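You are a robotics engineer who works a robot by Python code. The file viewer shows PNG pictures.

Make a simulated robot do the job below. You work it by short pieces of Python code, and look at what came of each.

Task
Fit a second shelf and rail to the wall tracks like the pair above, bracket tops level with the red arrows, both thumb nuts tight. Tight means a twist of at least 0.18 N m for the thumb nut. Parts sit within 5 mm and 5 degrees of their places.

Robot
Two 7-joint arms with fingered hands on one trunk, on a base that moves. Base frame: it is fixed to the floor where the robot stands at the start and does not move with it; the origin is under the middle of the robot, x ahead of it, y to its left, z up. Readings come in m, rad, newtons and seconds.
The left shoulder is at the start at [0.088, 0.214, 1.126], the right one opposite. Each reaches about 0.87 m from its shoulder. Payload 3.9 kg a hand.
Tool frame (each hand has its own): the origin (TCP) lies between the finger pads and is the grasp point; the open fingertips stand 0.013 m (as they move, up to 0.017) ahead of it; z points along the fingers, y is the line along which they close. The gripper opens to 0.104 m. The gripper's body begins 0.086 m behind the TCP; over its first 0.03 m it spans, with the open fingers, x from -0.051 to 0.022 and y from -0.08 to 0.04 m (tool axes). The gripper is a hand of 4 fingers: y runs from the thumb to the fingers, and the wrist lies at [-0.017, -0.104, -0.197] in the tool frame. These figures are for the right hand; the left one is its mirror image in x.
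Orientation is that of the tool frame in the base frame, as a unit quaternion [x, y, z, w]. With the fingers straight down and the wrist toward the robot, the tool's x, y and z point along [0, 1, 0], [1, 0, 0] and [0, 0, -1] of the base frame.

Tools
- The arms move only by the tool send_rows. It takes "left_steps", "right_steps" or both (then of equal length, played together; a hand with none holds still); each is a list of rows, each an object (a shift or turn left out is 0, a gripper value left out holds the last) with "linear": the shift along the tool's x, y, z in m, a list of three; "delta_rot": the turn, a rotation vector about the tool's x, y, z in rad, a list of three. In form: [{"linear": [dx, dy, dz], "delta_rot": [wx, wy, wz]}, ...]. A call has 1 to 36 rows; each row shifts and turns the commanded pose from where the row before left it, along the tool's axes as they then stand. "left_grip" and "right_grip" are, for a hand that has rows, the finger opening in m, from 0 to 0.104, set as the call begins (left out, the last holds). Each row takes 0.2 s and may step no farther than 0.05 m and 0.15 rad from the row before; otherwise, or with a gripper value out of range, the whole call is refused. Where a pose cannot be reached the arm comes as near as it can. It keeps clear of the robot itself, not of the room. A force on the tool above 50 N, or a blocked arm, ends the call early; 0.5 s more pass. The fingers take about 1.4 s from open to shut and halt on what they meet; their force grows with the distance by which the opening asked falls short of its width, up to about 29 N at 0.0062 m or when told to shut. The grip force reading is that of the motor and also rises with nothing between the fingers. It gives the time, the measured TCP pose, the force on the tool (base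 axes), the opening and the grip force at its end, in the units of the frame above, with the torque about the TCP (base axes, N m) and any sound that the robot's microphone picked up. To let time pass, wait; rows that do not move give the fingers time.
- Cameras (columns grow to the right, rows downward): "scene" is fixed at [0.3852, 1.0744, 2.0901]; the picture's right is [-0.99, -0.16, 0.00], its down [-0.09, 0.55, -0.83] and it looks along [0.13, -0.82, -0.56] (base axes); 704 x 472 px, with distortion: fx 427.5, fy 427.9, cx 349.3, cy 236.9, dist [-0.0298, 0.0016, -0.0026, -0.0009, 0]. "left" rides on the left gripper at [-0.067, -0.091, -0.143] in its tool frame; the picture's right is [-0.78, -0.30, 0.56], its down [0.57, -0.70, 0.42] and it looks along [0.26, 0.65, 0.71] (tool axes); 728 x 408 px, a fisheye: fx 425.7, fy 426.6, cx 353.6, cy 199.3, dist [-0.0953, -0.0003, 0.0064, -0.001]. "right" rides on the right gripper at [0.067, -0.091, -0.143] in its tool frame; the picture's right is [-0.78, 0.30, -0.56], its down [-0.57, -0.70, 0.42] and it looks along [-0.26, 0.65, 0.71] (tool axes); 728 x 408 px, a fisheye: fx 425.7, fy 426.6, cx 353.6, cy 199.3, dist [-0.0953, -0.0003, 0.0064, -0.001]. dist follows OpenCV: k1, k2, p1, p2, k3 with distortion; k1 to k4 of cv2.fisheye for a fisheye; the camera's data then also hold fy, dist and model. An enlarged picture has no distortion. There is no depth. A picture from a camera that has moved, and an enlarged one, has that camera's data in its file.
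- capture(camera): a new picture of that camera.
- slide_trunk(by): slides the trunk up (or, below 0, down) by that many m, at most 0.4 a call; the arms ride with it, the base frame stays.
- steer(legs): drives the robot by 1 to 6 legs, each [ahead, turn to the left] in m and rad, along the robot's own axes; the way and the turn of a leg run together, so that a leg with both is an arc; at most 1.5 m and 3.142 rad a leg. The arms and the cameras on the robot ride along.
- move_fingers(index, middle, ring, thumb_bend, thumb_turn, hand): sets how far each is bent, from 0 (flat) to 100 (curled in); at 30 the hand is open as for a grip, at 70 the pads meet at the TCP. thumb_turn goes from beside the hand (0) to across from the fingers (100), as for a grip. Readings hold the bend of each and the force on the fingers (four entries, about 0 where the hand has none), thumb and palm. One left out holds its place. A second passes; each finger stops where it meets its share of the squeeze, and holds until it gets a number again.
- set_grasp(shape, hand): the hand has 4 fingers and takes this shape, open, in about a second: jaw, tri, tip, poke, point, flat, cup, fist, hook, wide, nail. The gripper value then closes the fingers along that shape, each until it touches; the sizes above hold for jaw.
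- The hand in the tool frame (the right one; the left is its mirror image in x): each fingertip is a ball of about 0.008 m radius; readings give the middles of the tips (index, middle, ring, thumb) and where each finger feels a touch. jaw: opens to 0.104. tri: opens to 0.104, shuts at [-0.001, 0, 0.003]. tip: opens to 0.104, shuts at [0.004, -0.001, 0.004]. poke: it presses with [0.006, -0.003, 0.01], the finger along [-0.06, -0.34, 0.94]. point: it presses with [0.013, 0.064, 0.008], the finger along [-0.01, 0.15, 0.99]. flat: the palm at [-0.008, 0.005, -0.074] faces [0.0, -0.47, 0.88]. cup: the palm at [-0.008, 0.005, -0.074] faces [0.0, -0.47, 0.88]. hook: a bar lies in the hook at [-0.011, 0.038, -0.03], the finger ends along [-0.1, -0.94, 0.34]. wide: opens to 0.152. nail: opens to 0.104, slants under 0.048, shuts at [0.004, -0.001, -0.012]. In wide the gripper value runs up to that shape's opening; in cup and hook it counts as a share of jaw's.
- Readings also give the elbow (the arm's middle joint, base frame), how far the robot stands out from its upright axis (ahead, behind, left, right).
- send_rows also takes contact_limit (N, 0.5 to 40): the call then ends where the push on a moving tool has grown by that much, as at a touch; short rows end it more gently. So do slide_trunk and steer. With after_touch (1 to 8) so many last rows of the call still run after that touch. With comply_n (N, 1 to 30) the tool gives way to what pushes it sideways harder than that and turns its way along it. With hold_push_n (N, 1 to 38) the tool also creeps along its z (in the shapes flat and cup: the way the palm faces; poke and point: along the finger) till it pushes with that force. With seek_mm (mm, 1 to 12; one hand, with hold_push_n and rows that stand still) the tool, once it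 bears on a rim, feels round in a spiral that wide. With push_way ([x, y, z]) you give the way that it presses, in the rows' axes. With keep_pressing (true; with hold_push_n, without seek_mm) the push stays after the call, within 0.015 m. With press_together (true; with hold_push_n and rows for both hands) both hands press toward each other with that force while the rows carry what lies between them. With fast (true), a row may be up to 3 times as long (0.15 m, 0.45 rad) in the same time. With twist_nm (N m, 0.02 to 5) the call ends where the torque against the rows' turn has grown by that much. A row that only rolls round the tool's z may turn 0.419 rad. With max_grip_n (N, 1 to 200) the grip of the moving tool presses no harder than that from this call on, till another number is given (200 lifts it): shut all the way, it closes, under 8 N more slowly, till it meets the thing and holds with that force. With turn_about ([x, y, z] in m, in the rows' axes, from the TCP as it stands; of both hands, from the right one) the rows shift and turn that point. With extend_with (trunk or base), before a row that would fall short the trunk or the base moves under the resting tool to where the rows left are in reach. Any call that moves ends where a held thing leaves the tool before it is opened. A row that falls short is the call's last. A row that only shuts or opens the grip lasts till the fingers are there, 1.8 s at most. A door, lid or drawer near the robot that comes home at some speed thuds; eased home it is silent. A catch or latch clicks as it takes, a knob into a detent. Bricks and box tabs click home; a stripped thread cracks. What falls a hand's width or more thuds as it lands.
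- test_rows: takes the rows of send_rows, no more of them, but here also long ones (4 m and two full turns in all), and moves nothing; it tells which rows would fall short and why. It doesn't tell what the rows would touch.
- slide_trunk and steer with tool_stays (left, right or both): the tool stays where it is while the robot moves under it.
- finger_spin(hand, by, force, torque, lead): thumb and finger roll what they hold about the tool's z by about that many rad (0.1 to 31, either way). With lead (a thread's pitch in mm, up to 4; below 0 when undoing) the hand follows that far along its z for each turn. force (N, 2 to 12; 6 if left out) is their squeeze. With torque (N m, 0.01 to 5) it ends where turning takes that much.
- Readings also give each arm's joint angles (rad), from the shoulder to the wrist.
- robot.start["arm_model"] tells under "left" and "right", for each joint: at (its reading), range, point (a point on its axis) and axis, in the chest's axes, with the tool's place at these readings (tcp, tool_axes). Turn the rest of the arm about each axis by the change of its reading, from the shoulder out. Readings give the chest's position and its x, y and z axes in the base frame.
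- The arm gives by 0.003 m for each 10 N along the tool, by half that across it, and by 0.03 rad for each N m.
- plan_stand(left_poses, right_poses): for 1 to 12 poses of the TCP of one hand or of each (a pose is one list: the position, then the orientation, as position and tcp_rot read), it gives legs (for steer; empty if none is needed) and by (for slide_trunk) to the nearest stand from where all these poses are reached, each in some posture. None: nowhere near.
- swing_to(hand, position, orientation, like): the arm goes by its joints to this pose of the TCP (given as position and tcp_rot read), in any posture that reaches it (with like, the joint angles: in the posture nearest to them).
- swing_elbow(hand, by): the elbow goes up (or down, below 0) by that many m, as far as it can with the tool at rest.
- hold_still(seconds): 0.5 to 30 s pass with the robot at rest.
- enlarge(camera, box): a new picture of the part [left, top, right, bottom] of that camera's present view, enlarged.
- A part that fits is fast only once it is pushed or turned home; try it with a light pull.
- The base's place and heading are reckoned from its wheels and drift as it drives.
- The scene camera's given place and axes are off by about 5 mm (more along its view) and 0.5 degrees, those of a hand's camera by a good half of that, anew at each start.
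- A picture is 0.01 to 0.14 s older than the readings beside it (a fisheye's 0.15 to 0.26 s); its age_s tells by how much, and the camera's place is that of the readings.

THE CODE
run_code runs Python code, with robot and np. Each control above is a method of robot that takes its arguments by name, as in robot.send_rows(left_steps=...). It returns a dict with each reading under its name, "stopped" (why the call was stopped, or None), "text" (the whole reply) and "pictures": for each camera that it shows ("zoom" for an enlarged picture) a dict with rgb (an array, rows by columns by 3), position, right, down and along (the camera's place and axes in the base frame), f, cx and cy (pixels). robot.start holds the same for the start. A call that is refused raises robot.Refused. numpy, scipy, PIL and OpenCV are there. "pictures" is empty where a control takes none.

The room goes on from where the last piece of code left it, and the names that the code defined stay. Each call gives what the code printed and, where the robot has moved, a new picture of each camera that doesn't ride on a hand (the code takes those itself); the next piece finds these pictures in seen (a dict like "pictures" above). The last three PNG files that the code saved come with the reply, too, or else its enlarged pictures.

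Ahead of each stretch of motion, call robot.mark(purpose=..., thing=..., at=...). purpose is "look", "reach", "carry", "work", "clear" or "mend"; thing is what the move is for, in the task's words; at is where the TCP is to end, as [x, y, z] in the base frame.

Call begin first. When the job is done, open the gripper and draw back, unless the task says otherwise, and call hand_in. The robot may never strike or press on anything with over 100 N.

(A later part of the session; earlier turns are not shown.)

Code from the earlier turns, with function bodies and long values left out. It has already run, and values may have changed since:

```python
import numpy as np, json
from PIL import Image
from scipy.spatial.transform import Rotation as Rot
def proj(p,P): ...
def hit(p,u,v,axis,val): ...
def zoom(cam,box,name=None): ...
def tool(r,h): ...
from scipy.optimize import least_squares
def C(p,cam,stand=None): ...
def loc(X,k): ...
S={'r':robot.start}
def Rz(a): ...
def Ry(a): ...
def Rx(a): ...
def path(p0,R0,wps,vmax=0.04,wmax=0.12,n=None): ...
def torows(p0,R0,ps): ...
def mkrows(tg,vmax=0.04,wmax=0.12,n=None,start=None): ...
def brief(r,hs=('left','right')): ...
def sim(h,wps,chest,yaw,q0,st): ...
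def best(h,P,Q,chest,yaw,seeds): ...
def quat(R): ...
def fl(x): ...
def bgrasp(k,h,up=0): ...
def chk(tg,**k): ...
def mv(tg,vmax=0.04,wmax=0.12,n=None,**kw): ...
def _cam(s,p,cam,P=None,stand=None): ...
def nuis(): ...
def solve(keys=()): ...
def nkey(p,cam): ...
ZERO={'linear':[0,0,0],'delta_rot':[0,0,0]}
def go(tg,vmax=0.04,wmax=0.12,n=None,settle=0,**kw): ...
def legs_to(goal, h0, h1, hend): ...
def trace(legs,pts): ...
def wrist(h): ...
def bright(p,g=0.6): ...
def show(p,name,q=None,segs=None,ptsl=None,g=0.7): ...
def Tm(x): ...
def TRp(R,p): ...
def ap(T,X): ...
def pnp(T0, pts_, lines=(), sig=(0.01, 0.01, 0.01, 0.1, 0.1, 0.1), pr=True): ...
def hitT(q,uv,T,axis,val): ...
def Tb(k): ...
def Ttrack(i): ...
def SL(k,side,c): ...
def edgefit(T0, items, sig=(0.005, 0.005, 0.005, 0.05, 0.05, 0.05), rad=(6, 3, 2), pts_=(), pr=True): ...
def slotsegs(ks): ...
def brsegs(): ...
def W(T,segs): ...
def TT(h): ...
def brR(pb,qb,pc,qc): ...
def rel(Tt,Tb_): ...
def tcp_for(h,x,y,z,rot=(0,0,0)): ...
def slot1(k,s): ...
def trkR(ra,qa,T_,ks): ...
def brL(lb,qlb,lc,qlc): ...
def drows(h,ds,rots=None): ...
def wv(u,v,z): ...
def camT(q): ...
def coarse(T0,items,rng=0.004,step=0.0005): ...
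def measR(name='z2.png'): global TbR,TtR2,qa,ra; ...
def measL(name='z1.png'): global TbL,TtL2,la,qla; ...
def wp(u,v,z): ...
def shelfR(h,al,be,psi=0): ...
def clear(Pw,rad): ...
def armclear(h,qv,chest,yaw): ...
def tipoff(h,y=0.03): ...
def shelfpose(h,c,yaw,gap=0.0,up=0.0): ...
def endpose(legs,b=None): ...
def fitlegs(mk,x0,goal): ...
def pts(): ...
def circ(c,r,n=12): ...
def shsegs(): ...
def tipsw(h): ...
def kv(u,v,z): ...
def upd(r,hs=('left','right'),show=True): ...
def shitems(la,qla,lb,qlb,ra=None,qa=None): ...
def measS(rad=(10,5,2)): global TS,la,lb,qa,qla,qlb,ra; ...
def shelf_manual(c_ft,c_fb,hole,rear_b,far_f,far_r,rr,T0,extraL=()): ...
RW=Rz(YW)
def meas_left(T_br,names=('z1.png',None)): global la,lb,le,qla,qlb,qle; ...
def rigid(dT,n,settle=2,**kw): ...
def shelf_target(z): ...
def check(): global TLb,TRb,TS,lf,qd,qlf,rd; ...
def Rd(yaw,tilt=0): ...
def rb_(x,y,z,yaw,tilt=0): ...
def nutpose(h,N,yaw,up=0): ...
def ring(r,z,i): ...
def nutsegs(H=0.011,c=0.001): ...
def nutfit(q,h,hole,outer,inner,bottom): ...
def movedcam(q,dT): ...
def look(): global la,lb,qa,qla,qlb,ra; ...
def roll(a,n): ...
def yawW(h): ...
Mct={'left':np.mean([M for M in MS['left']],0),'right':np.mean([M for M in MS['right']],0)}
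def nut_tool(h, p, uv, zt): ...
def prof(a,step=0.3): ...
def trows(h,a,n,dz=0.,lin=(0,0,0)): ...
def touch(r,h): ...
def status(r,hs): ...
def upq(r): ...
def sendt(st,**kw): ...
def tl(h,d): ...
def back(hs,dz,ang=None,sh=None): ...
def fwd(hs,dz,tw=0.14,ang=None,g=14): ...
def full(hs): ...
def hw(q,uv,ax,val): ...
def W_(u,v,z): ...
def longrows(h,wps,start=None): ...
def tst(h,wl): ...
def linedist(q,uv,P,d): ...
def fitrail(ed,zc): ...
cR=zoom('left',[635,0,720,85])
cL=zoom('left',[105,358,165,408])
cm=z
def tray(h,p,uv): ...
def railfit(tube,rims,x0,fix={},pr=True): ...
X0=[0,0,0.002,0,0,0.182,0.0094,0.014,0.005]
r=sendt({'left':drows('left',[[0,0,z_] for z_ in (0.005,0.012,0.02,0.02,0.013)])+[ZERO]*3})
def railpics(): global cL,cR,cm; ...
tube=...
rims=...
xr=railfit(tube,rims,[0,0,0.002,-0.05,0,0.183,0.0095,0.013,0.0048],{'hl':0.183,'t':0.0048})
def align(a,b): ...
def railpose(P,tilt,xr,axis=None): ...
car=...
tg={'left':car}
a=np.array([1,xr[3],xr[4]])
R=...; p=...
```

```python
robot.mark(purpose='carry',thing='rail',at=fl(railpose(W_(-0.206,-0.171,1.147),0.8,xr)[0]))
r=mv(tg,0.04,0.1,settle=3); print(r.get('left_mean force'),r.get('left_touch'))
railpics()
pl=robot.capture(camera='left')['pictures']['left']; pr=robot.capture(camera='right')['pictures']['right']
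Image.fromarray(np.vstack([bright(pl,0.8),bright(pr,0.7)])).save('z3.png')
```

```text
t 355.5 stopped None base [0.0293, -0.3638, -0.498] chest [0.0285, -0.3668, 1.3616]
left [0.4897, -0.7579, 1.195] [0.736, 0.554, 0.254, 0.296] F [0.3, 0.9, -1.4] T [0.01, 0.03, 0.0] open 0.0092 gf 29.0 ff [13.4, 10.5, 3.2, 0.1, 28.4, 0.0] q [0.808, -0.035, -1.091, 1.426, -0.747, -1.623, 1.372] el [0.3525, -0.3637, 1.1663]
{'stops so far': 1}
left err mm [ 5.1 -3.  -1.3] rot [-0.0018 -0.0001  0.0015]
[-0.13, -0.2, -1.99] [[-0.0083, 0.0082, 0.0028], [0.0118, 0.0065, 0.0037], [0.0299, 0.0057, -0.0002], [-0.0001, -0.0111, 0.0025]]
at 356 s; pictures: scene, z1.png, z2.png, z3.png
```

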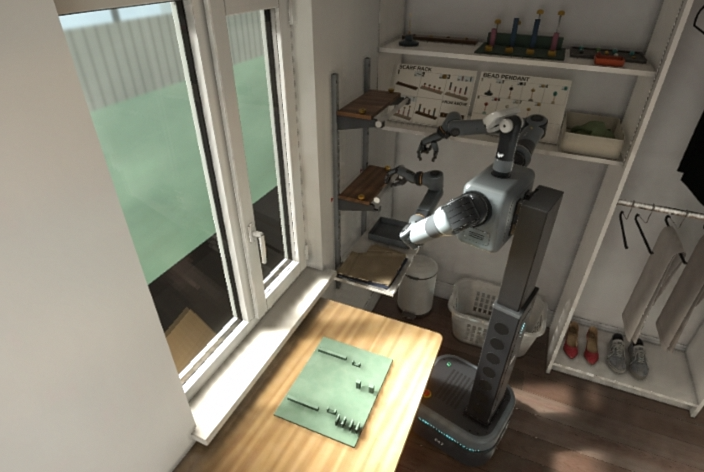

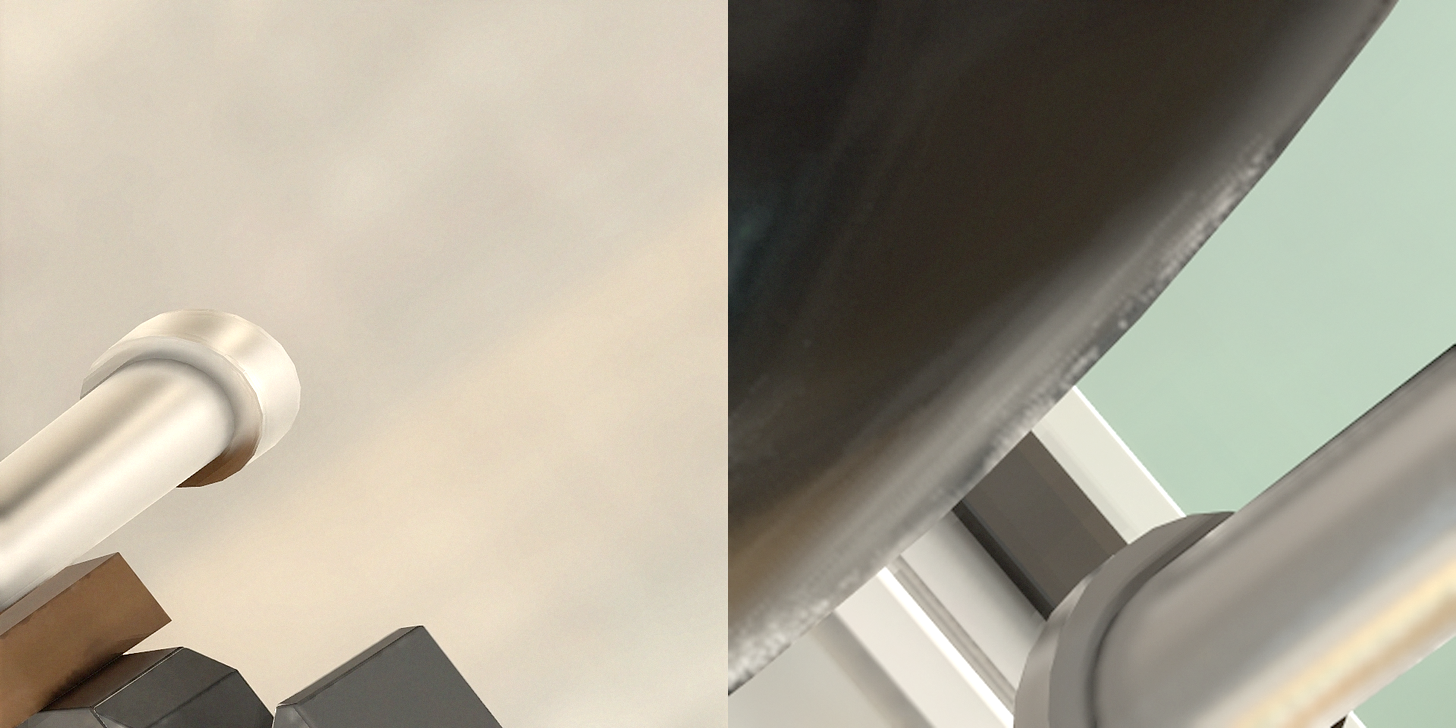

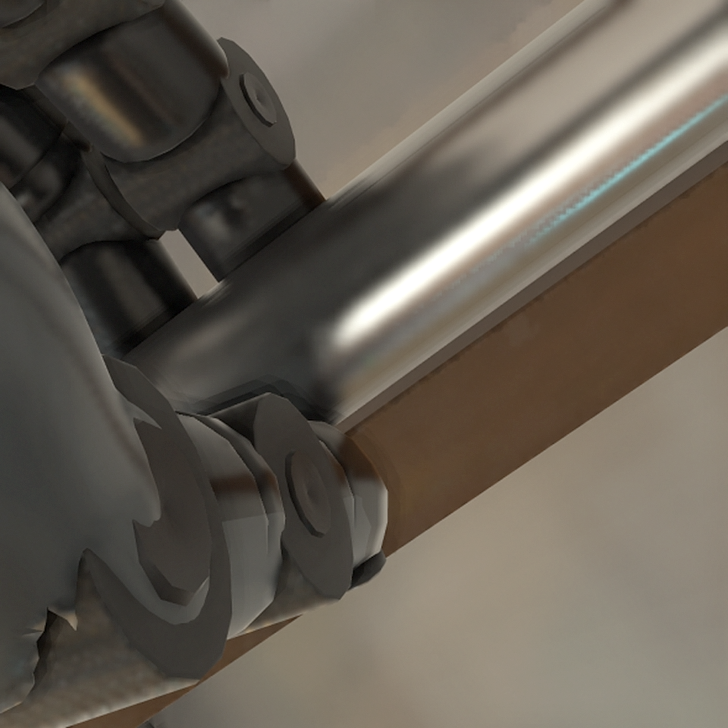

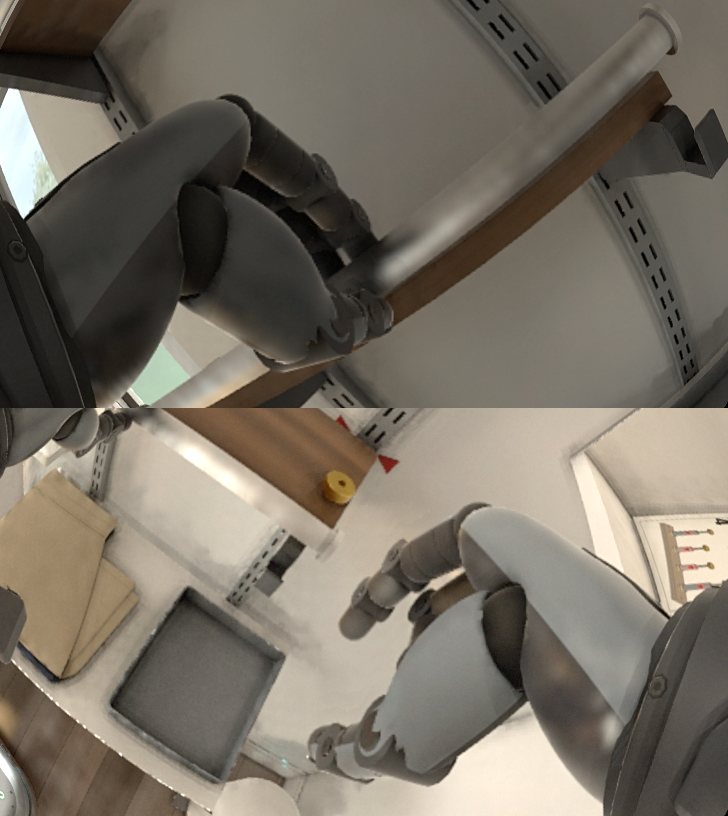

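```python
a1=zoom('left',[620,0,728,190]); a2=zoom('right',[240,95,370,205])
Image.fromarray(np.hstack([bright(a1,0.6),bright(a2,0.9)])).save('z1.png')
a3=zoom('scene',[358,190,394,214]); a4=zoom('scene',[382,160,418,184])
Image.fromarray(np.vstack([bright(a3,0.7),bright(a4,0.7)])).save('z2.png')
a5=zoom('left',[110,330,330,408]); show(a5,'z3.png',g=0.6)
print(loc(tool(S['r'],'left')[0],'W'))
```

```text
[-0.2063 -0.1729  0.0355]
at 356 s; pictures: z1.png, z2.png, z3.png
```

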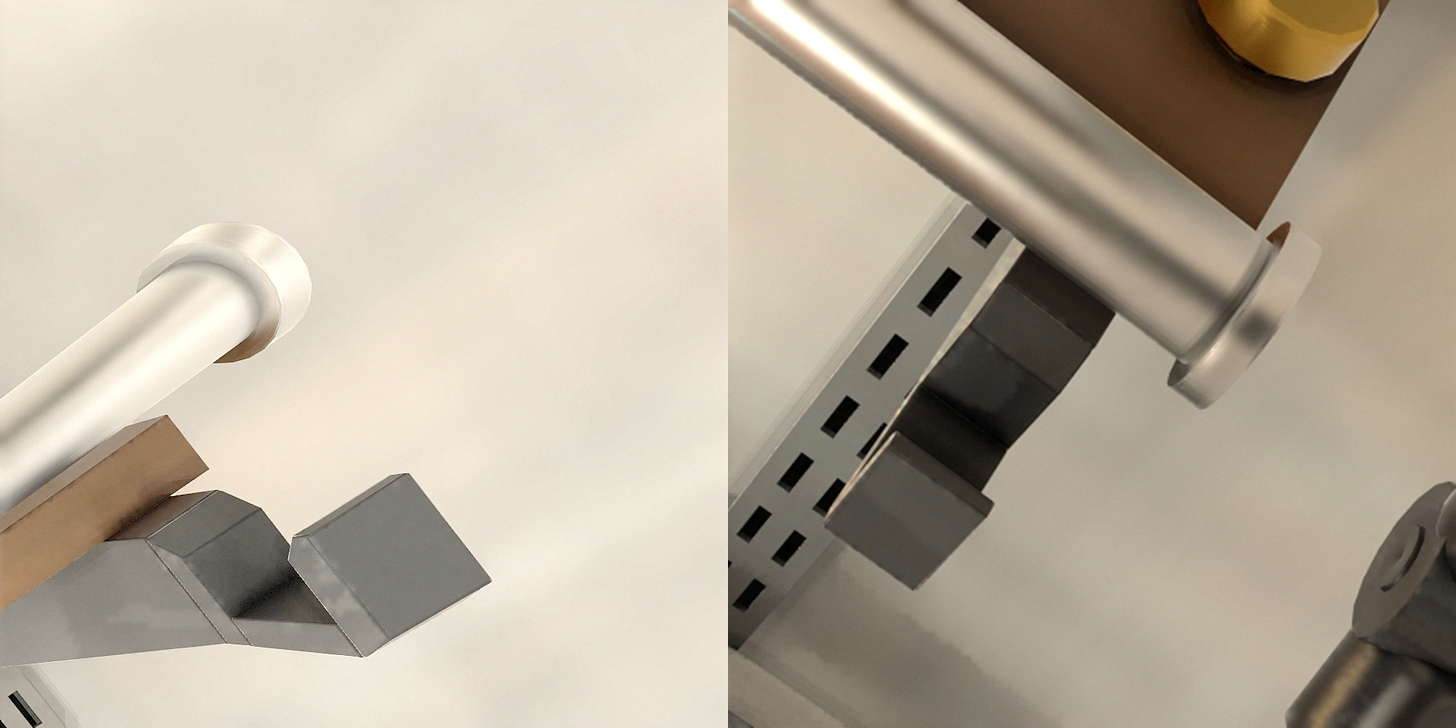

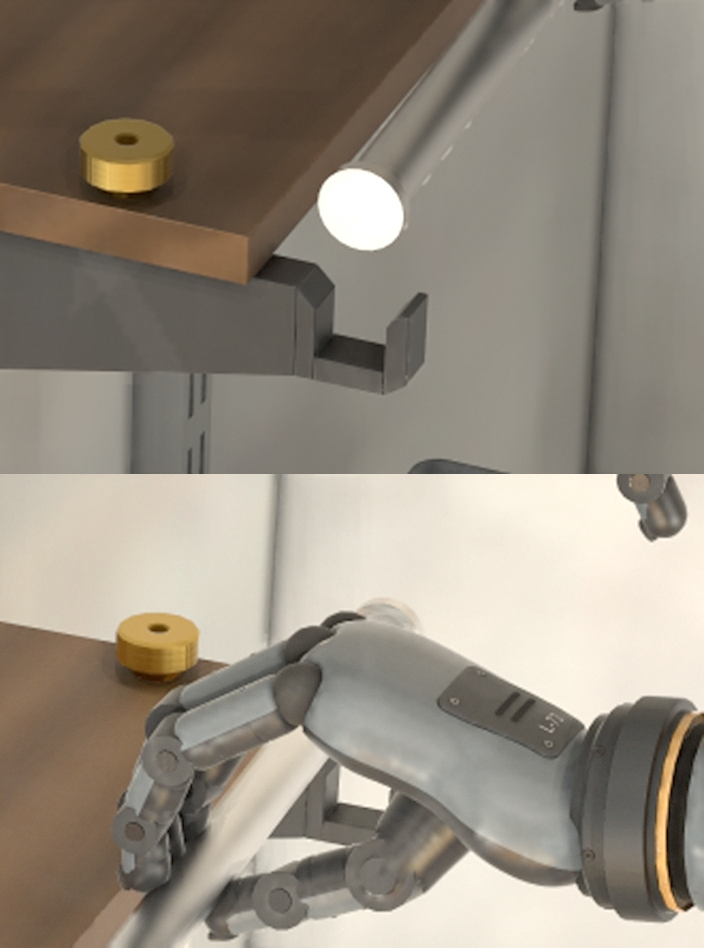

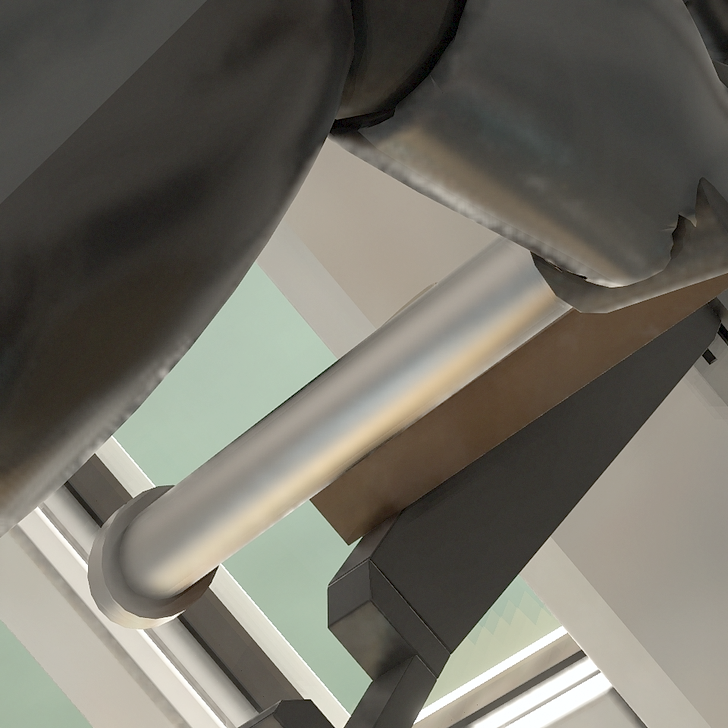

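```python
def camW(p,cam):
    q=C(p,cam); return loc(q['position'],'W'),RW.T@np.stack([q['right'],q['down'],q['along']],1)
def jointfit(pts_,tube,rims,rail0,pr=True):
    names=dict(u1=-0.187,u2=-0.1945,z2=-0.007,zf=-0.0217,u4=-0.2165,u6=-0.2235,z6=0.0,z7=-0.027,w=0.0154,vL=0.0,vR=-0.34,uf=-0.173,sv=-0.172,sl=0.185,du=0.0,dz=0.0,
               ru=rail0[0],rv=rail0[1],rz=rail0[2],ry=0.,rp=0.,hl=0.183,r=0.0095,rc=0.0131)
    sig=dict(u1=.01,u2=.0005,z2=.01,zf=.0005,u4=.002,u6=.005,z6=.01,z7=.01,w=.0005,vL=.0002,vR=.001,uf=.003,sv=.005,sl=.0005,du=.001,dz=.001,ru=.05,rv=.05,rz=.05,ry=.1,rp=.1,hl=.002,r=.0002,rc=.0003)
    K=list(names); x0=np.r_[[names[k] for k in K],np.zeros(18)]; sg=np.r_[[sig[k] for k in K],[.008]*3,[.01]*3,[.008]*3,[.01]*3,[.03]*3,[.01]*3]
    ci={'left':0,'right':1,'scene':2}; cache={}
    for it in list(pts_)+list(tube)+list(rims): cache[id(it[0])]=camW(it[0],it[1])
    def rayx(x,p,cam,uv):
        o,R=cache[id(p)]; e=x[len(K)+6*ci[cam]:][:6]; d=Rot.from_rotvec(e[3:]).as_matrix()@R@np.array([(uv[0]-p['cx'])/p['f'],(uv[1]-p['cy'])/p['f'],1.])
        return o+e[:3],d/np.linalg.norm(d)
    def res(x):
        m=dict(zip(K,x)); out=list((x-x0)/sg)
        prof_={1:(m['u1'],0),2:(m['u2'],m['z2']),3:(m['u2'],m['zf']),4:(m['u4'],m['zf']),6:(m['u6'],m['z6']),7:(m['u6'],m['z7'])}
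        for p,cam,b,k,s,uv in pts_:
            if b=='S': X=np.array([m['uf'],m['sv']+s*m['sl'],0.015*k])
            else: X=np.array([prof_[k][0]+(m['du'] if b=='R' else 0),m['v'+b]+s*m['w']/2,prof_[k][1]+(m['dz'] if b=='R' else 0)])
            o,d=rayx(x,p,cam,uv); out+=list(np.cross(X-o,d)/(0.0006 if cam=='scene' else 0.0003))
        c=np.array([m['ru'],m['rv'],m['rz']]); a=np.array([m['ry'],1,m['rp']]); a/=np.linalg.norm(a)
        for p,cam,uv in tube:
            o,e=rayx(x,p,cam,uv); n=np.cross(e,a); n/=np.linalg.norm(n); out.append((abs((o-c)@n)-m['r'])/0.0003)
        for p,cam,uv,s,outer in rims:
            o,e=rayx(x,p,cam,uv); P=c+a*s*(m['hl']+outer*0.0048)
            t=np.linspace(0,2*np.pi,240,endpoint=False); e1=np.cross(a,[0,0,1.]); e1/=np.linalg.norm(e1); e2=np.cross(a,e1)
            Xs=P+m['rc']*(np.cos(t)[:,None]*e1+np.sin(t)[:,None]*e2); out.append(np.linalg.norm(np.cross(Xs-o,e),axis=1).min()/0.0004)
        return np.array(out)
    s=least_squares(res,x0,x_scale=sg,loss='soft_l1',f_scale=1.5,max_nfev=60); m=dict(zip(K,s.x))
    if pr:
        print({k:round(float(v),4) for k,v in m.items()}); print('cams',s.x[len(K):].reshape(3,6).round(4),'rms',np.sqrt((s.fun[len(x0):]**2).mean()).round(2),'max',np.abs(s.fun).max().round(1))
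        for b,sg_ in (('L',1),('R',-1)):
            t=m['v'+b]-m['rv']; print(b,'rail-cradle du %.1f'%((m['ru']+m['ry']*t-(m['u2']+m['u4'])/2-(m['du'] if b=='R' else 0))*1e3),'height %.1f'%((m['rz']+m['rp']*t-m['r']-m['zf']-(m['dz'] if b=='R' else 0))*1e3),'cap gap %.1f'%((m['hl']-sg_*t-m['w']/2)*1e3))
    return m
P_=[(a1,'left','R',k,s,uv) for k,s,uv in [(1,1,(148,538)),(1,-1,(217,490)),(2,1,(184,557)),(2,-1,(262,508)),(3,1,(233,617)),(4,1,(335,624)),(6,1,(306,537)),(6,-1,(409,474)),(7,1,(388,641)),(7,-1,(491,581))]]
P_+=[(a1,'left','S',1,-1,(166,415)),(a1,'left','S',0,-1,(208,469)),(a5,'left','S',1,1,(311,498)),(a5,'left','S',0,1,(347,545))]
P_+=[(a5,'left','L',k,s,uv) for k,s,uv in [(1,-1,(369,559)),(1,1,(330,585)),(2,-1,(371,600)),(2,1,(328,628)),(3,-1,(415,654)),(3,1,(372,678))]]
P_+=[(a2,'right','R',k,s,uv) for k,s,uv in [(1,1,(277,279)),(1,-1,(366,343)),(2,1,(242,325)),(2,-1,(334,392)),(3,1,(192,385)),(3,-1,(280,449)),(6,1,(161,441)),(6,-1,(256,515)),(7,1,(96,522)),(7,-1,(188,590))]]
P_+=[(a3,'scene','L',k,s,uv) for k,s,uv in [(1,1,(296,287)),(1,-1,(319,265)),(2,1,(314,311)),(2,-1,(334,288)),(3,1,(314,356)),(3,-1,(333,334)),(4,1,(385,369)),(6,1,(408,319)),(6,-1,(428,294)),(7,1,(407,385)),(7,-1,(426,360))]]
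P_+=[(a3,'scene','S',1,1,(248,237)),(a3,'scene','S',0,1,(247,284))]
T_=[(a2,'right',u) for u in [(239,0),(537,237),(0,22),(457,362)]]+[(cR,'left',u) for u in [(0,462),(120,370),(0,608),(225,452)]]+[(a5,'left',u) for u in [(175,487),(500,238),(190,585),(570,308)]]
Rm=[(a2,'right',u,-1,0) for u in [(560,222),(440,378)]]+[(a2,'right',u,-1,1) for u in [(592,255),(562,320),(522,370),(477,408)]]
Rm+=[(a3,'scene',u,1,1) for u in [(318,198),(345,168),(385,182),(404,220),(380,250),(340,238)]]
Rm+=[(cR,'left',u,-1,0) for u in [(80,385),(100,352),(145,336),(205,347),(250,385),(262,430),(245,468),(190,487)]]+[(cR,'left',u,-1,1) for u in [(180,310),(235,315),(285,352),(300,397),(290,435)]]
Rm+=[(a5,'left',u,1,0) for u in [(172,486),(130,503),(103,540),(103,580),(130,612),(170,617),(205,595),(218,567)]]+[(a5,'left',u,1,1) for u in [(88,560),(92,595),(115,622),(145,629)]]
m1=jointfit(P_,T_,Rm,[-0.206,-0.173,0.035])
```

```text
{'u1': -0.1886, 'u2': -0.1945, 'z2': -0.006, 'zf': -0.0219, 'u4': -0.2159, 'u6': -0.2229, 'z6': -0.0025, 'z7': -0.0249, 'w': 0.0153, 'vL': -0.0, 'vR': -0.3397, 'uf': -0.1743, 'sv': -0.1718, 'sl': 0.185, 'du': 0.0, 'dz': -0.0001, 'ru': -0.2058, 'rv': -0.1724, 'rz': 0.0348, 'ry': -0.0159, 'rp': -0.0051, 'hl': 0.1818, 'r': 0.0093, 'rc': 0.013}
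cams [[ 0.0016 -0.0025 -0.0013  0.0017 -0.006   0.0121]
 [ 0.0015 -0.0026 -0.0028  0.001  -0.0009  0.0062]
 [-0.0055 -0.0117  0.0015  0.0004  0.0071  0.0012]] rms 0.66 max 2.5
L rail-cradle du -3.3 height 46.5 cap gap 1.8
R rail-cradle du 2.1 height 48.4 cap gap 6.9
at 356 s; pictures: none, as the robot has not moved
```

```python
d=RW@np.array([0.0006,0.0025,-0.022]); rot=RW@np.array([0.0051,0,-0.0159])
ws=[0.25,0.45,0.3]
r=sendt({'left':drows('left',[d*w for w in ws],[rot*w for w in ws])+[ZERO]*3}); brief(r,('left',)); print(r.get('left_mean force'),loc(tool(r,'left')[0],'W'))
def endpics():
    global a1,a2,a3,a5
    a1=zoom('left',[635,0,728,130]); a2=zoom('right',[240,95,370,205]); a3=zoom('scene',[358,190,394,214]); a5=zoom('left',[110,350,250,408])
    Image.fromarray(np.hstack([bright(a1,0.6),bright(a2,0.9)])).save('z1.png'); show(a3,'z2.png',g=0.7); show(a5,'z3.png',g=0.6)
endpics()
```

```text
t 356.8 stopped None base [0.0293, -0.3638, -0.498] chest [0.0284, -0.3668, 1.3616]
left [0.4883, -0.7549, 1.1733] [0.74, 0.549, 0.253, 0.294] F [-0.2, 0.2, -1.6] T [-0.02, -0.01, -0.02] open 0.0097 gf 28.8 ff [14.4, 11.4, 2.9, 0.0, 29.7, 0.0] q [0.771, -0.016, -1.117, 1.422, -0.761, -1.597, 1.403] el [0.3525, -0.358, 1.1585]
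[0.07, 0.03, -1.88] [-0.2083 -0.1703  0.0138]
at 357 s; pictures: scene, z1.png, z2.png, z3.png
```

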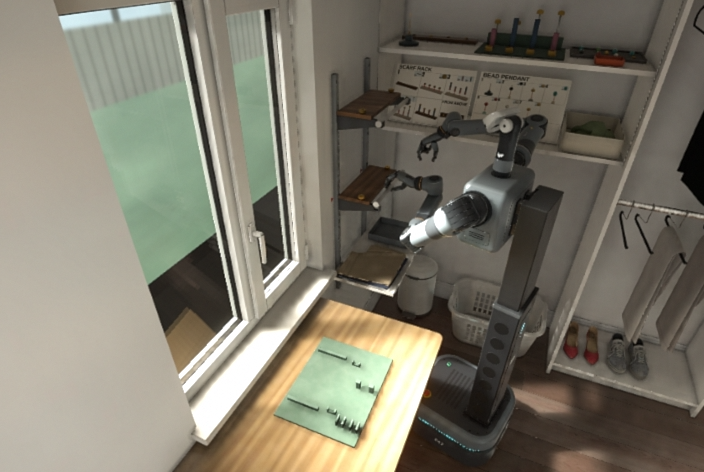

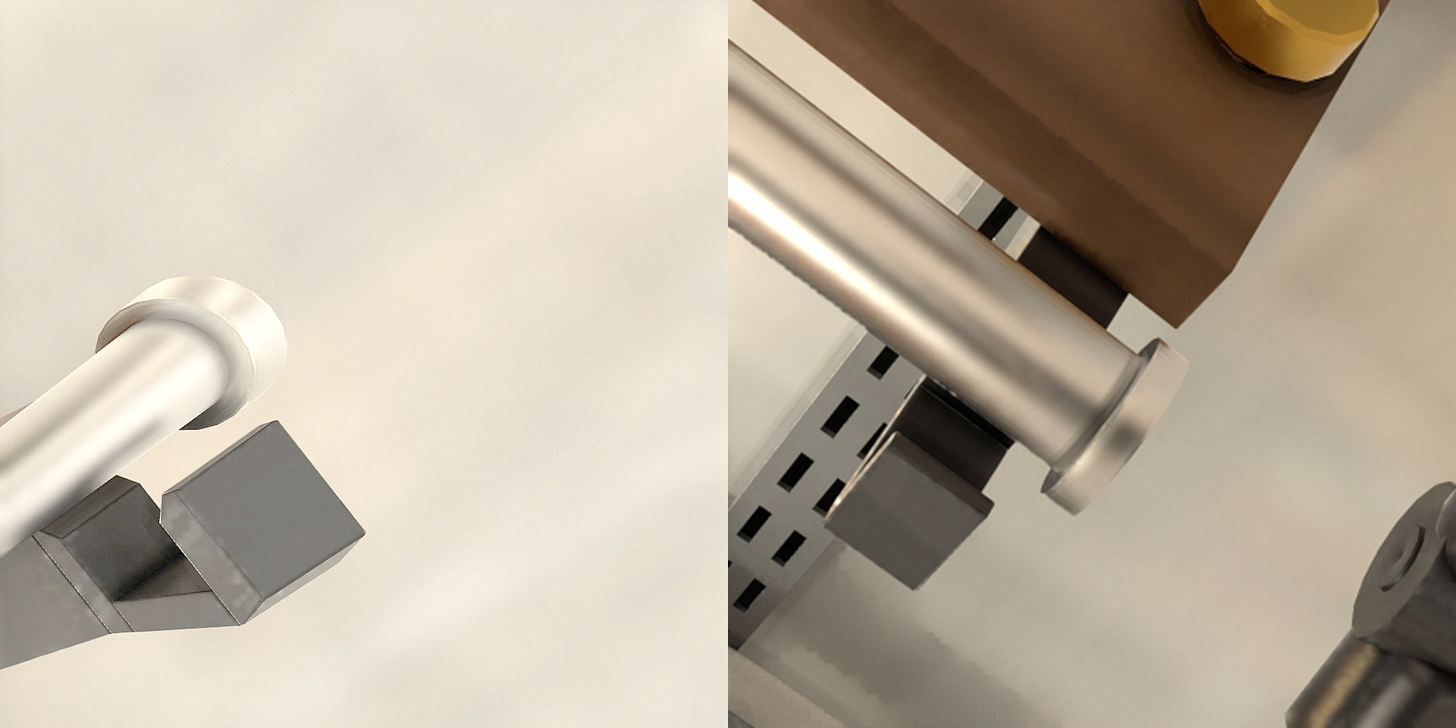

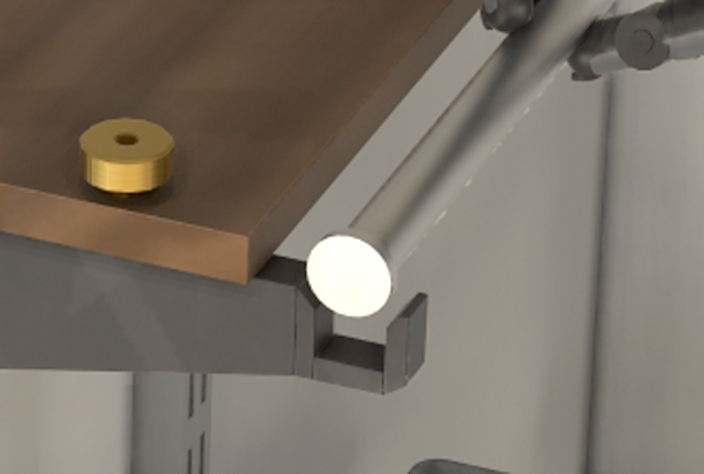

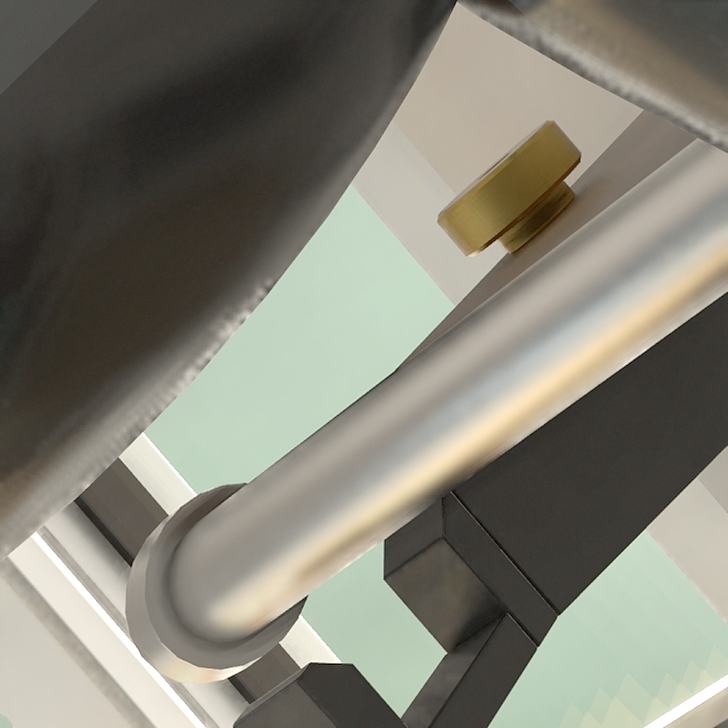

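```python
P_=[(a1,'left','R',k,s,uv) for k,s,uv in [(2,1,(66,544)),(2,-1,(139,484)),(3,1,(114,601)),(4,1,(212,592)),(6,1,(175,490)),(6,-1,(277,420)),(7,1,(262,599)),(7,-1,(366,534))]]
P_+=[(a5,'left','L',k,s,uv) for k,s,uv in [(2,-1,(443,537)),(2,1,(384,578)),(3,-1,(503,613)),(3,1,(446,652))]]
P_+=[(a2,'right','R',k,s,uv) for k,s,uv in [(3,1,(192,385)),(3,-1,(280,449)),(6,1,(161,441)),(6,-1,(256,515)),(7,1,(96,522)),(7,-1,(188,590))]]+[(a2,'right','S',1,-1,(504,273)),(a2,'right','S',0,-1,(450,329))]
P3_=[(a3,'scene','L',k,s,uv) for k,s,uv in [(1,1,(296,287)),(3,1,(314,356)),(3,-1,(333,334)),(4,1,(385,369)),(6,1,(408,319)),(6,-1,(428,294)),(7,1,(407,385)),(7,-1,(426,360))]]+[(a3,'scene','S',1,1,(248,237)),(a3,'scene','S',0,1,(247,284))]
T_=[(a2,'right',u) for u in [(0,38),(415,357),(0,229),(330,470)]]+[(a1,'left',u) for u in [(0,437),(125,330),(0,557),(215,402)]]+[(a5,'left',u) for u in [(250,484),(700,138),(255,630),(727,300)]]
Rm=[(a2,'right',u,-1,0) for u in [(432,338),(314,487)]]+[(a2,'right',u,-1,1) for u in [(461,368),(430,430),(390,480),(350,514)]]
Rm+=[(a3,'scene',u,1,1) for u in [(307,268),(335,234),(375,250),(392,288),(368,317),(328,305)]]
Rm+=[(a1,'left',u,-1,0) for u in [(96,350),(112,316),(155,299),(205,307),(240,340),(249,385),(230,420),(190,430)]]+[(a1,'left',u,-1,1) for u in [(175,277),(225,281),(270,308),(288,350),(280,382)]]
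Rm+=[(a5,'left',u,1,0) for u in [(245,484),(190,500),(152,550),(147,605),(175,655),(230,666),(280,640),(304,600)]]+[(a5,'left',u,1,1) for u in [(127,590),(135,645),(170,676),(205,683)]]
m2=jointfit(P_+P3_,T_,Rm,[-0.205,-0.170,0.013])
```

```text
{'u1': -0.1881, 'u2': -0.1945, 'z2': -0.006, 'zf': -0.0217, 'u4': -0.216, 'u6': -0.2229, 'z6': -0.002, 'z7': -0.0245, 'w': 0.0154, 'vL': 0.0, 'vR': -0.3405, 'uf': -0.1745, 'sv': -0.1728, 'sl': 0.1848, 'du': 0.0002, 'dz': 0.0002, 'ru': -0.208, 'rv': -0.1701, 'rz': 0.0122, 'ry': 0.0021, 'rp': 0.002, 'hl': 0.1824, 'r': 0.0094, 'rc': 0.0129}
cams [[ 0.0001 -0.0009 -0.0005  0.0008 -0.0084  0.0128]
 [ 0.0007 -0.0031 -0.0004  0.003  -0.0005  0.0035]
 [-0.0083 -0.0269 -0.0159 -0.0025  0.0019  0.0035]] rms 0.73 max 4.0
L rail-cradle du -2.4 height 24.9 cap gap 4.6
R rail-cradle du -3.3 height 24.1 cap gap 4.3
at 357 s; pictures: none, as the robot has not moved
```

```python
ds=[RW@np.array(v) for v in [[0.002,0,-0.001],[0.0008,0,-0.003]]+[[0,0,-0.004]]*5+[[0,0,-0.002]]*3]
r=sendt({'left':drows('left',ds)+[ZERO]*2},contact_limit=3.5); brief(r,('left',)); print(r.get('left_mean force'),loc(tool(r,'left')[0],'W'),r.get('left_touch'))
endpics()
```

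```text
!! stopped in row 11 (left hand): the force on the tool changed by as much as was asked; the commanded pose now lies on the row's line, as far along as the tool got {'stopped in row 11 (left hand)': "the force on the tool changed by as much as was asked; the commanded pose now lies on the row's line, as far along as the tool got"}
t 359.4 stopped stopped in row 11 (left hand): the force on the tool changed by as much as was asked; the commanded pose now lies on the row's line, as far along as the tool got base [0.0293, -0.3638, -0.498] chest [0.0285, -0.3668, 1.3611]
left [0.4907, -0.754, 1.1482] [0.74, 0.548, 0.254, 0.295] F [-0.7, 0.3, -1.0] T [0.03, 0.01, 0.0] open 0.0097 gf 29.4 ff [14.4, 11.1, 3.0, 0.1, 29.0, 0.0] q [0.756, -0.007, -1.15, 1.379, -0.764, -1.576, 1.463] el [0.3544, -0.3499, 1.1558]
None [-0.2062 -0.1689 -0.0113] [[-0.0081, 0.0082, 0.0032], [0.0115, 0.0065, 0.0019], [0.0305, 0.0061, -0.0005], [-0.0001, -0.0116, 0.0011]]
at 359 s; pictures: scene, z1.png, z2.png, z3.png
```

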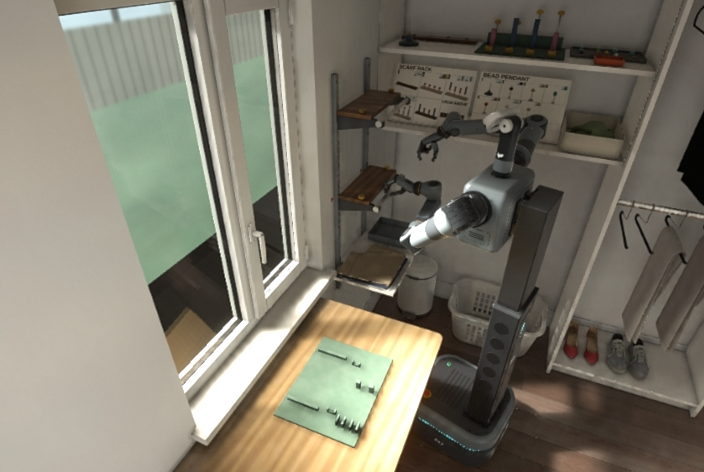

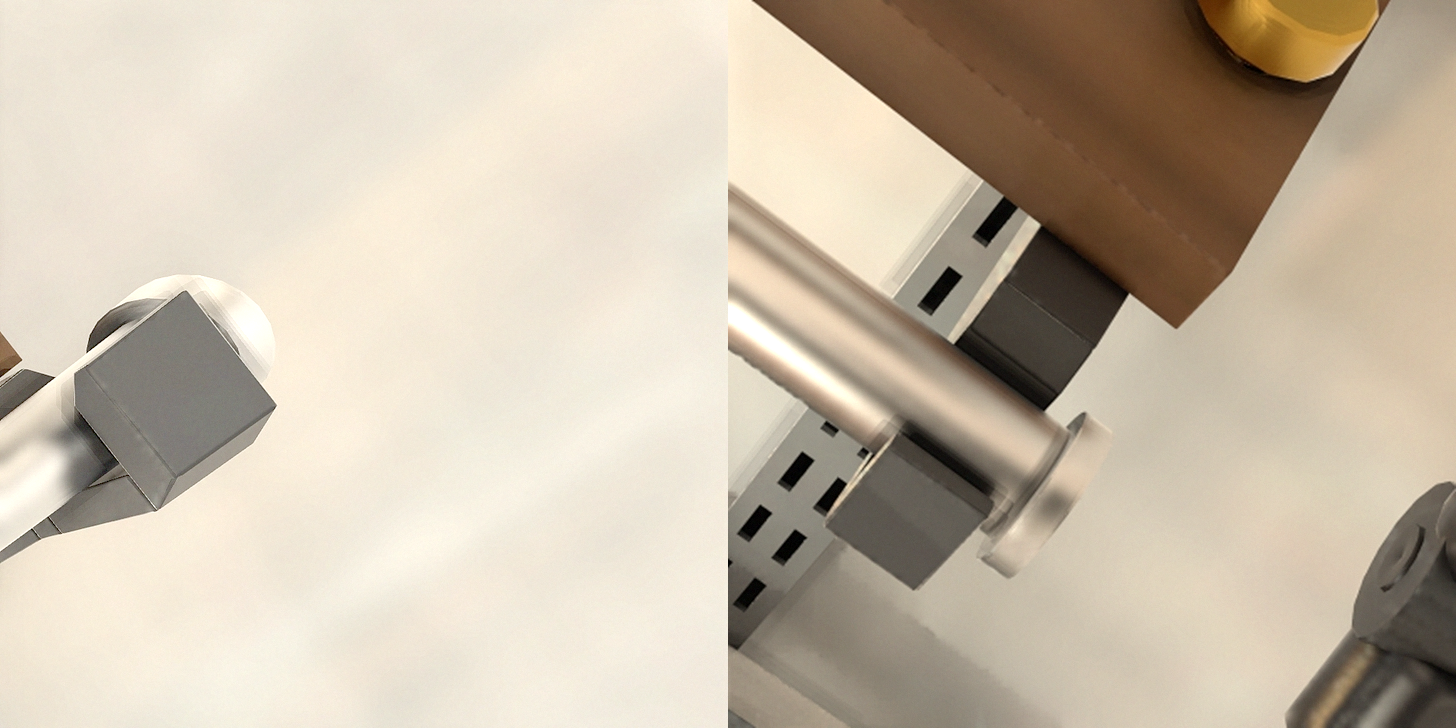

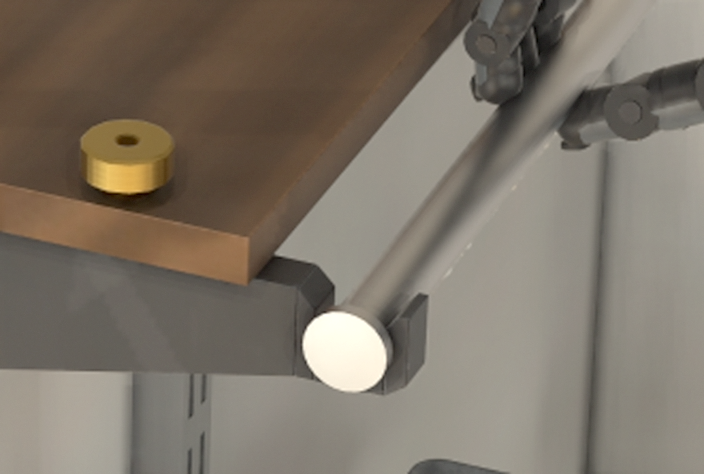

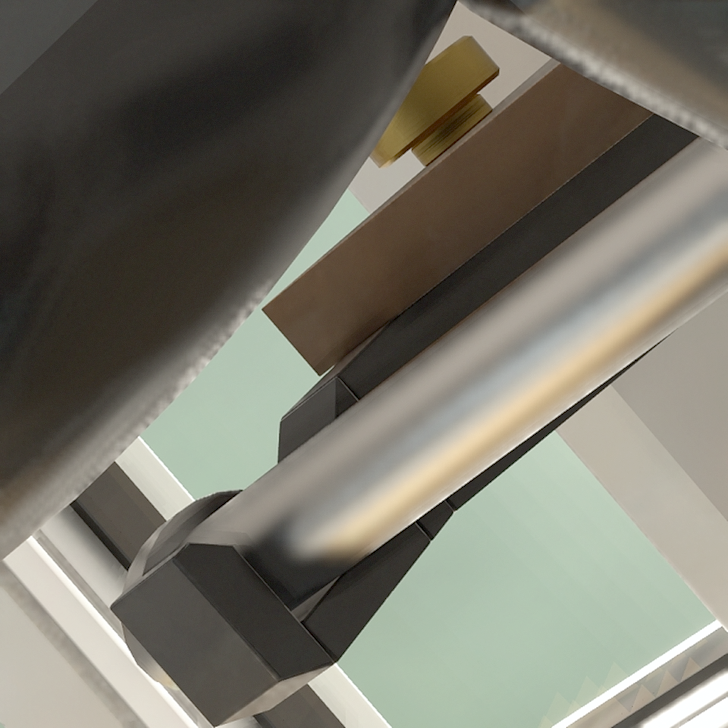

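```python
p0,R0=tool(S['r'],'left')
fin=(W_(-0.33,-0.11,1.21),Rd(-0.1,0.7))
robot.mark(purpose='clear',thing='rail',at=fl(fin[0]))
zr_=lambda z:{'linear':[0,0,-z],'delta_rot':[0,0,0]}
r=sendt({'left':[ZERO,ZERO,zr_(0.005),zr_(0.012),zr_(0.018),zr_(0.015)]},left_grip=0.028); brief(r,('left',))
if not r['stopped'] and max(r['left_finger forces'])<1:
    r=mv({'left':[fin]},0.03,0.1,left_grip=0.07,settle=2)
pl=robot.capture(camera='left')['pictures']['left']; pr=robot.capture(camera='right')['pictures']['right']
Image.fromarray(np.vstack([bright(pl,0.7),bright(pr,0.7)])).save('z1.png')
s1=zoom('scene',[330,158,420,218]); s2=zoom('scene',[330,80,420,140])
Image.fromarray(np.vstack([bright(s2,0.6),bright(s1,0.6)])).save('z2.png')
a2=zoom('right',[240,95,370,205]); show(a2,'z3.png',g=0.9)
```

```text
t 361.9 stopped None base [0.0293, -0.3638, -0.498] chest [0.0286, -0.3666, 1.361]
left [0.4553, -0.7466, 1.1814] [0.74, 0.548, 0.253, 0.296] F [0.0, 1.0, -0.3] T [0.03, -0.01, 0.02] open 0.0276 gf 0.1 ff [0.1, 0.1, 0.1, 0.1, 0.0, 0.0] q [0.801, -0.01, -1.194, 1.496, -0.723, -1.71, 1.412] el [0.3538, -0.3586, 1.1626]
t 363.6 stopped None base [0.0293, -0.3638, -0.498] chest [0.0285, -0.3665, 1.3607]
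left [0.3855, -0.6665, 1.212] [0.766, 0.543, 0.201, 0.28] F [-0.5, -0.5, -1.0] T [0.01, 0.0, -0.01] open 0.07 gf 0.0 ff [0.0, 0.0, 0.0, 0.0, 0.0, 0.0] q [0.66, 0.066, -1.248, 1.941, -0.77, -1.908, 1.244] el [0.3473, -0.3191, 1.1342]
{'stops so far': 1}
left err mm [1.3 1.1 2. ] rot [ 0.0024 -0.0047  0.0014]
at 364 s; pictures: scene, z1.png, z2.png, z3.png
```

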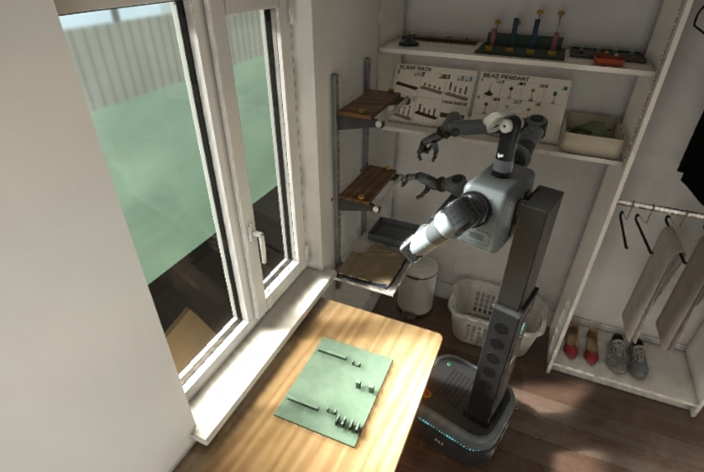

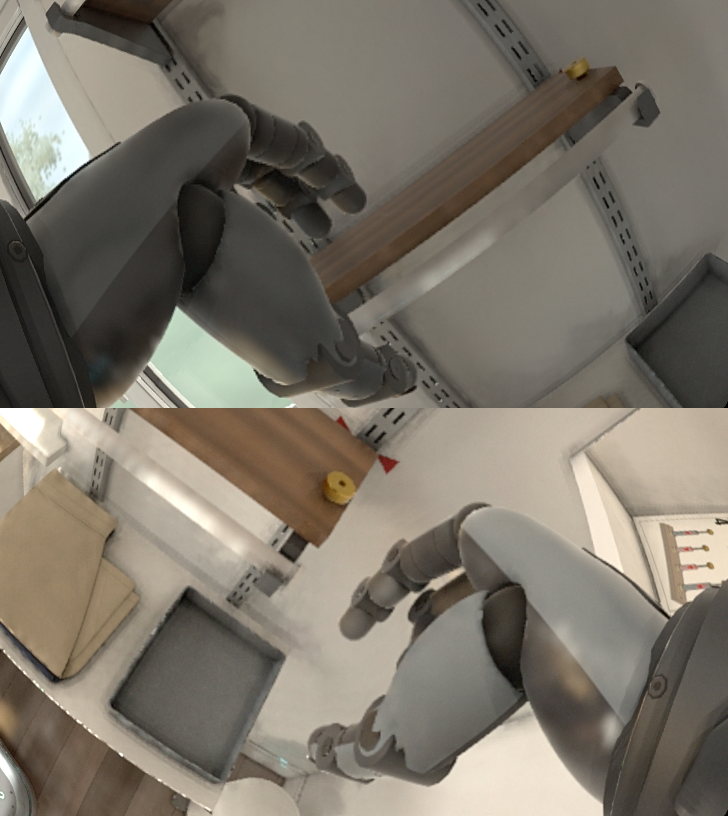

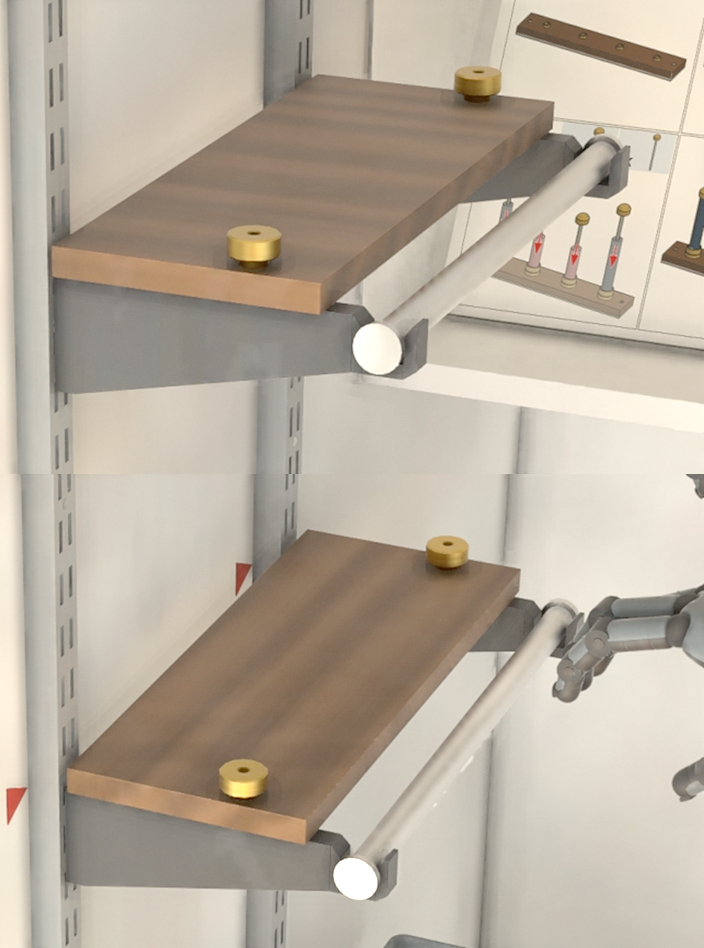

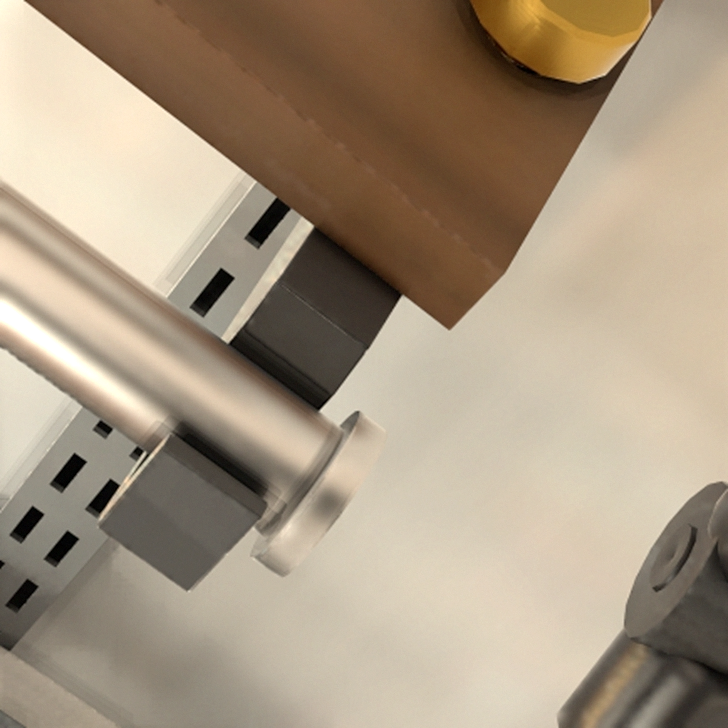

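```python
qu=C(s2,'scene'); qlw=C(s1,'scene')
feat={'shelf back-left top':((52,246),(68,769-474)),'shelf front-left top':((321,283),(306,819-474)),'shelf front-right top':((554,101),(520,568-474)),'shelf back-right top':((317,74),(309,530-474)),
      'nut L':((254,233),(243,767-474)),'nut R':((478,73),(447,544-474)),'rail cap L':((377,349),(356,879-474))}
zU={'nut L':0.031,'nut R':0.031,'rail cap L':-0.0122}
for k,(a,b) in feat.items():
    B=hit(qlw,*b,2,1.1595+zU.get(k,0.015)); f=lambda x:proj(qu,[B+[0,0,0.384]+x[0]*RW[:,0]+[0,0,x[1]]])[0]-a
    s=least_squares(f,[0,0]); print(k,'upper minus lower (u, z-384 mm):',(s.x*1e3).round(1))
nz=zoom('left',[545,40,665,135]); show(nz,'z1.png',g=0.6)
now=robot.capture(camera='scene')['pictures']['scene']; st0=robot.start['pictures']['scene']
Image.fromarray(np.vstack([bright(st0,0.7),bright(now,0.7)])).save('z2.png')
```

```text
shelf back-left top upper minus lower (u, z-384 mm): [2.9 0.4]
shelf front-left top upper minus lower (u, z-384 mm): [1.8 0.2]
shelf front-right top upper minus lower (u, z-384 mm): [2.6 0.6]
shelf back-right top upper minus lower (u, z-384 mm): [4.9 0.5]
nut L upper minus lower (u, z-384 mm): [-0.4 -0.1]
nut R upper minus lower (u, z-384 mm): [-0.2  0.5]
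rail cap L upper minus lower (u, z-384 mm): [1.9 0.4]
at 364 s; pictures: z1.png, z2.png
```

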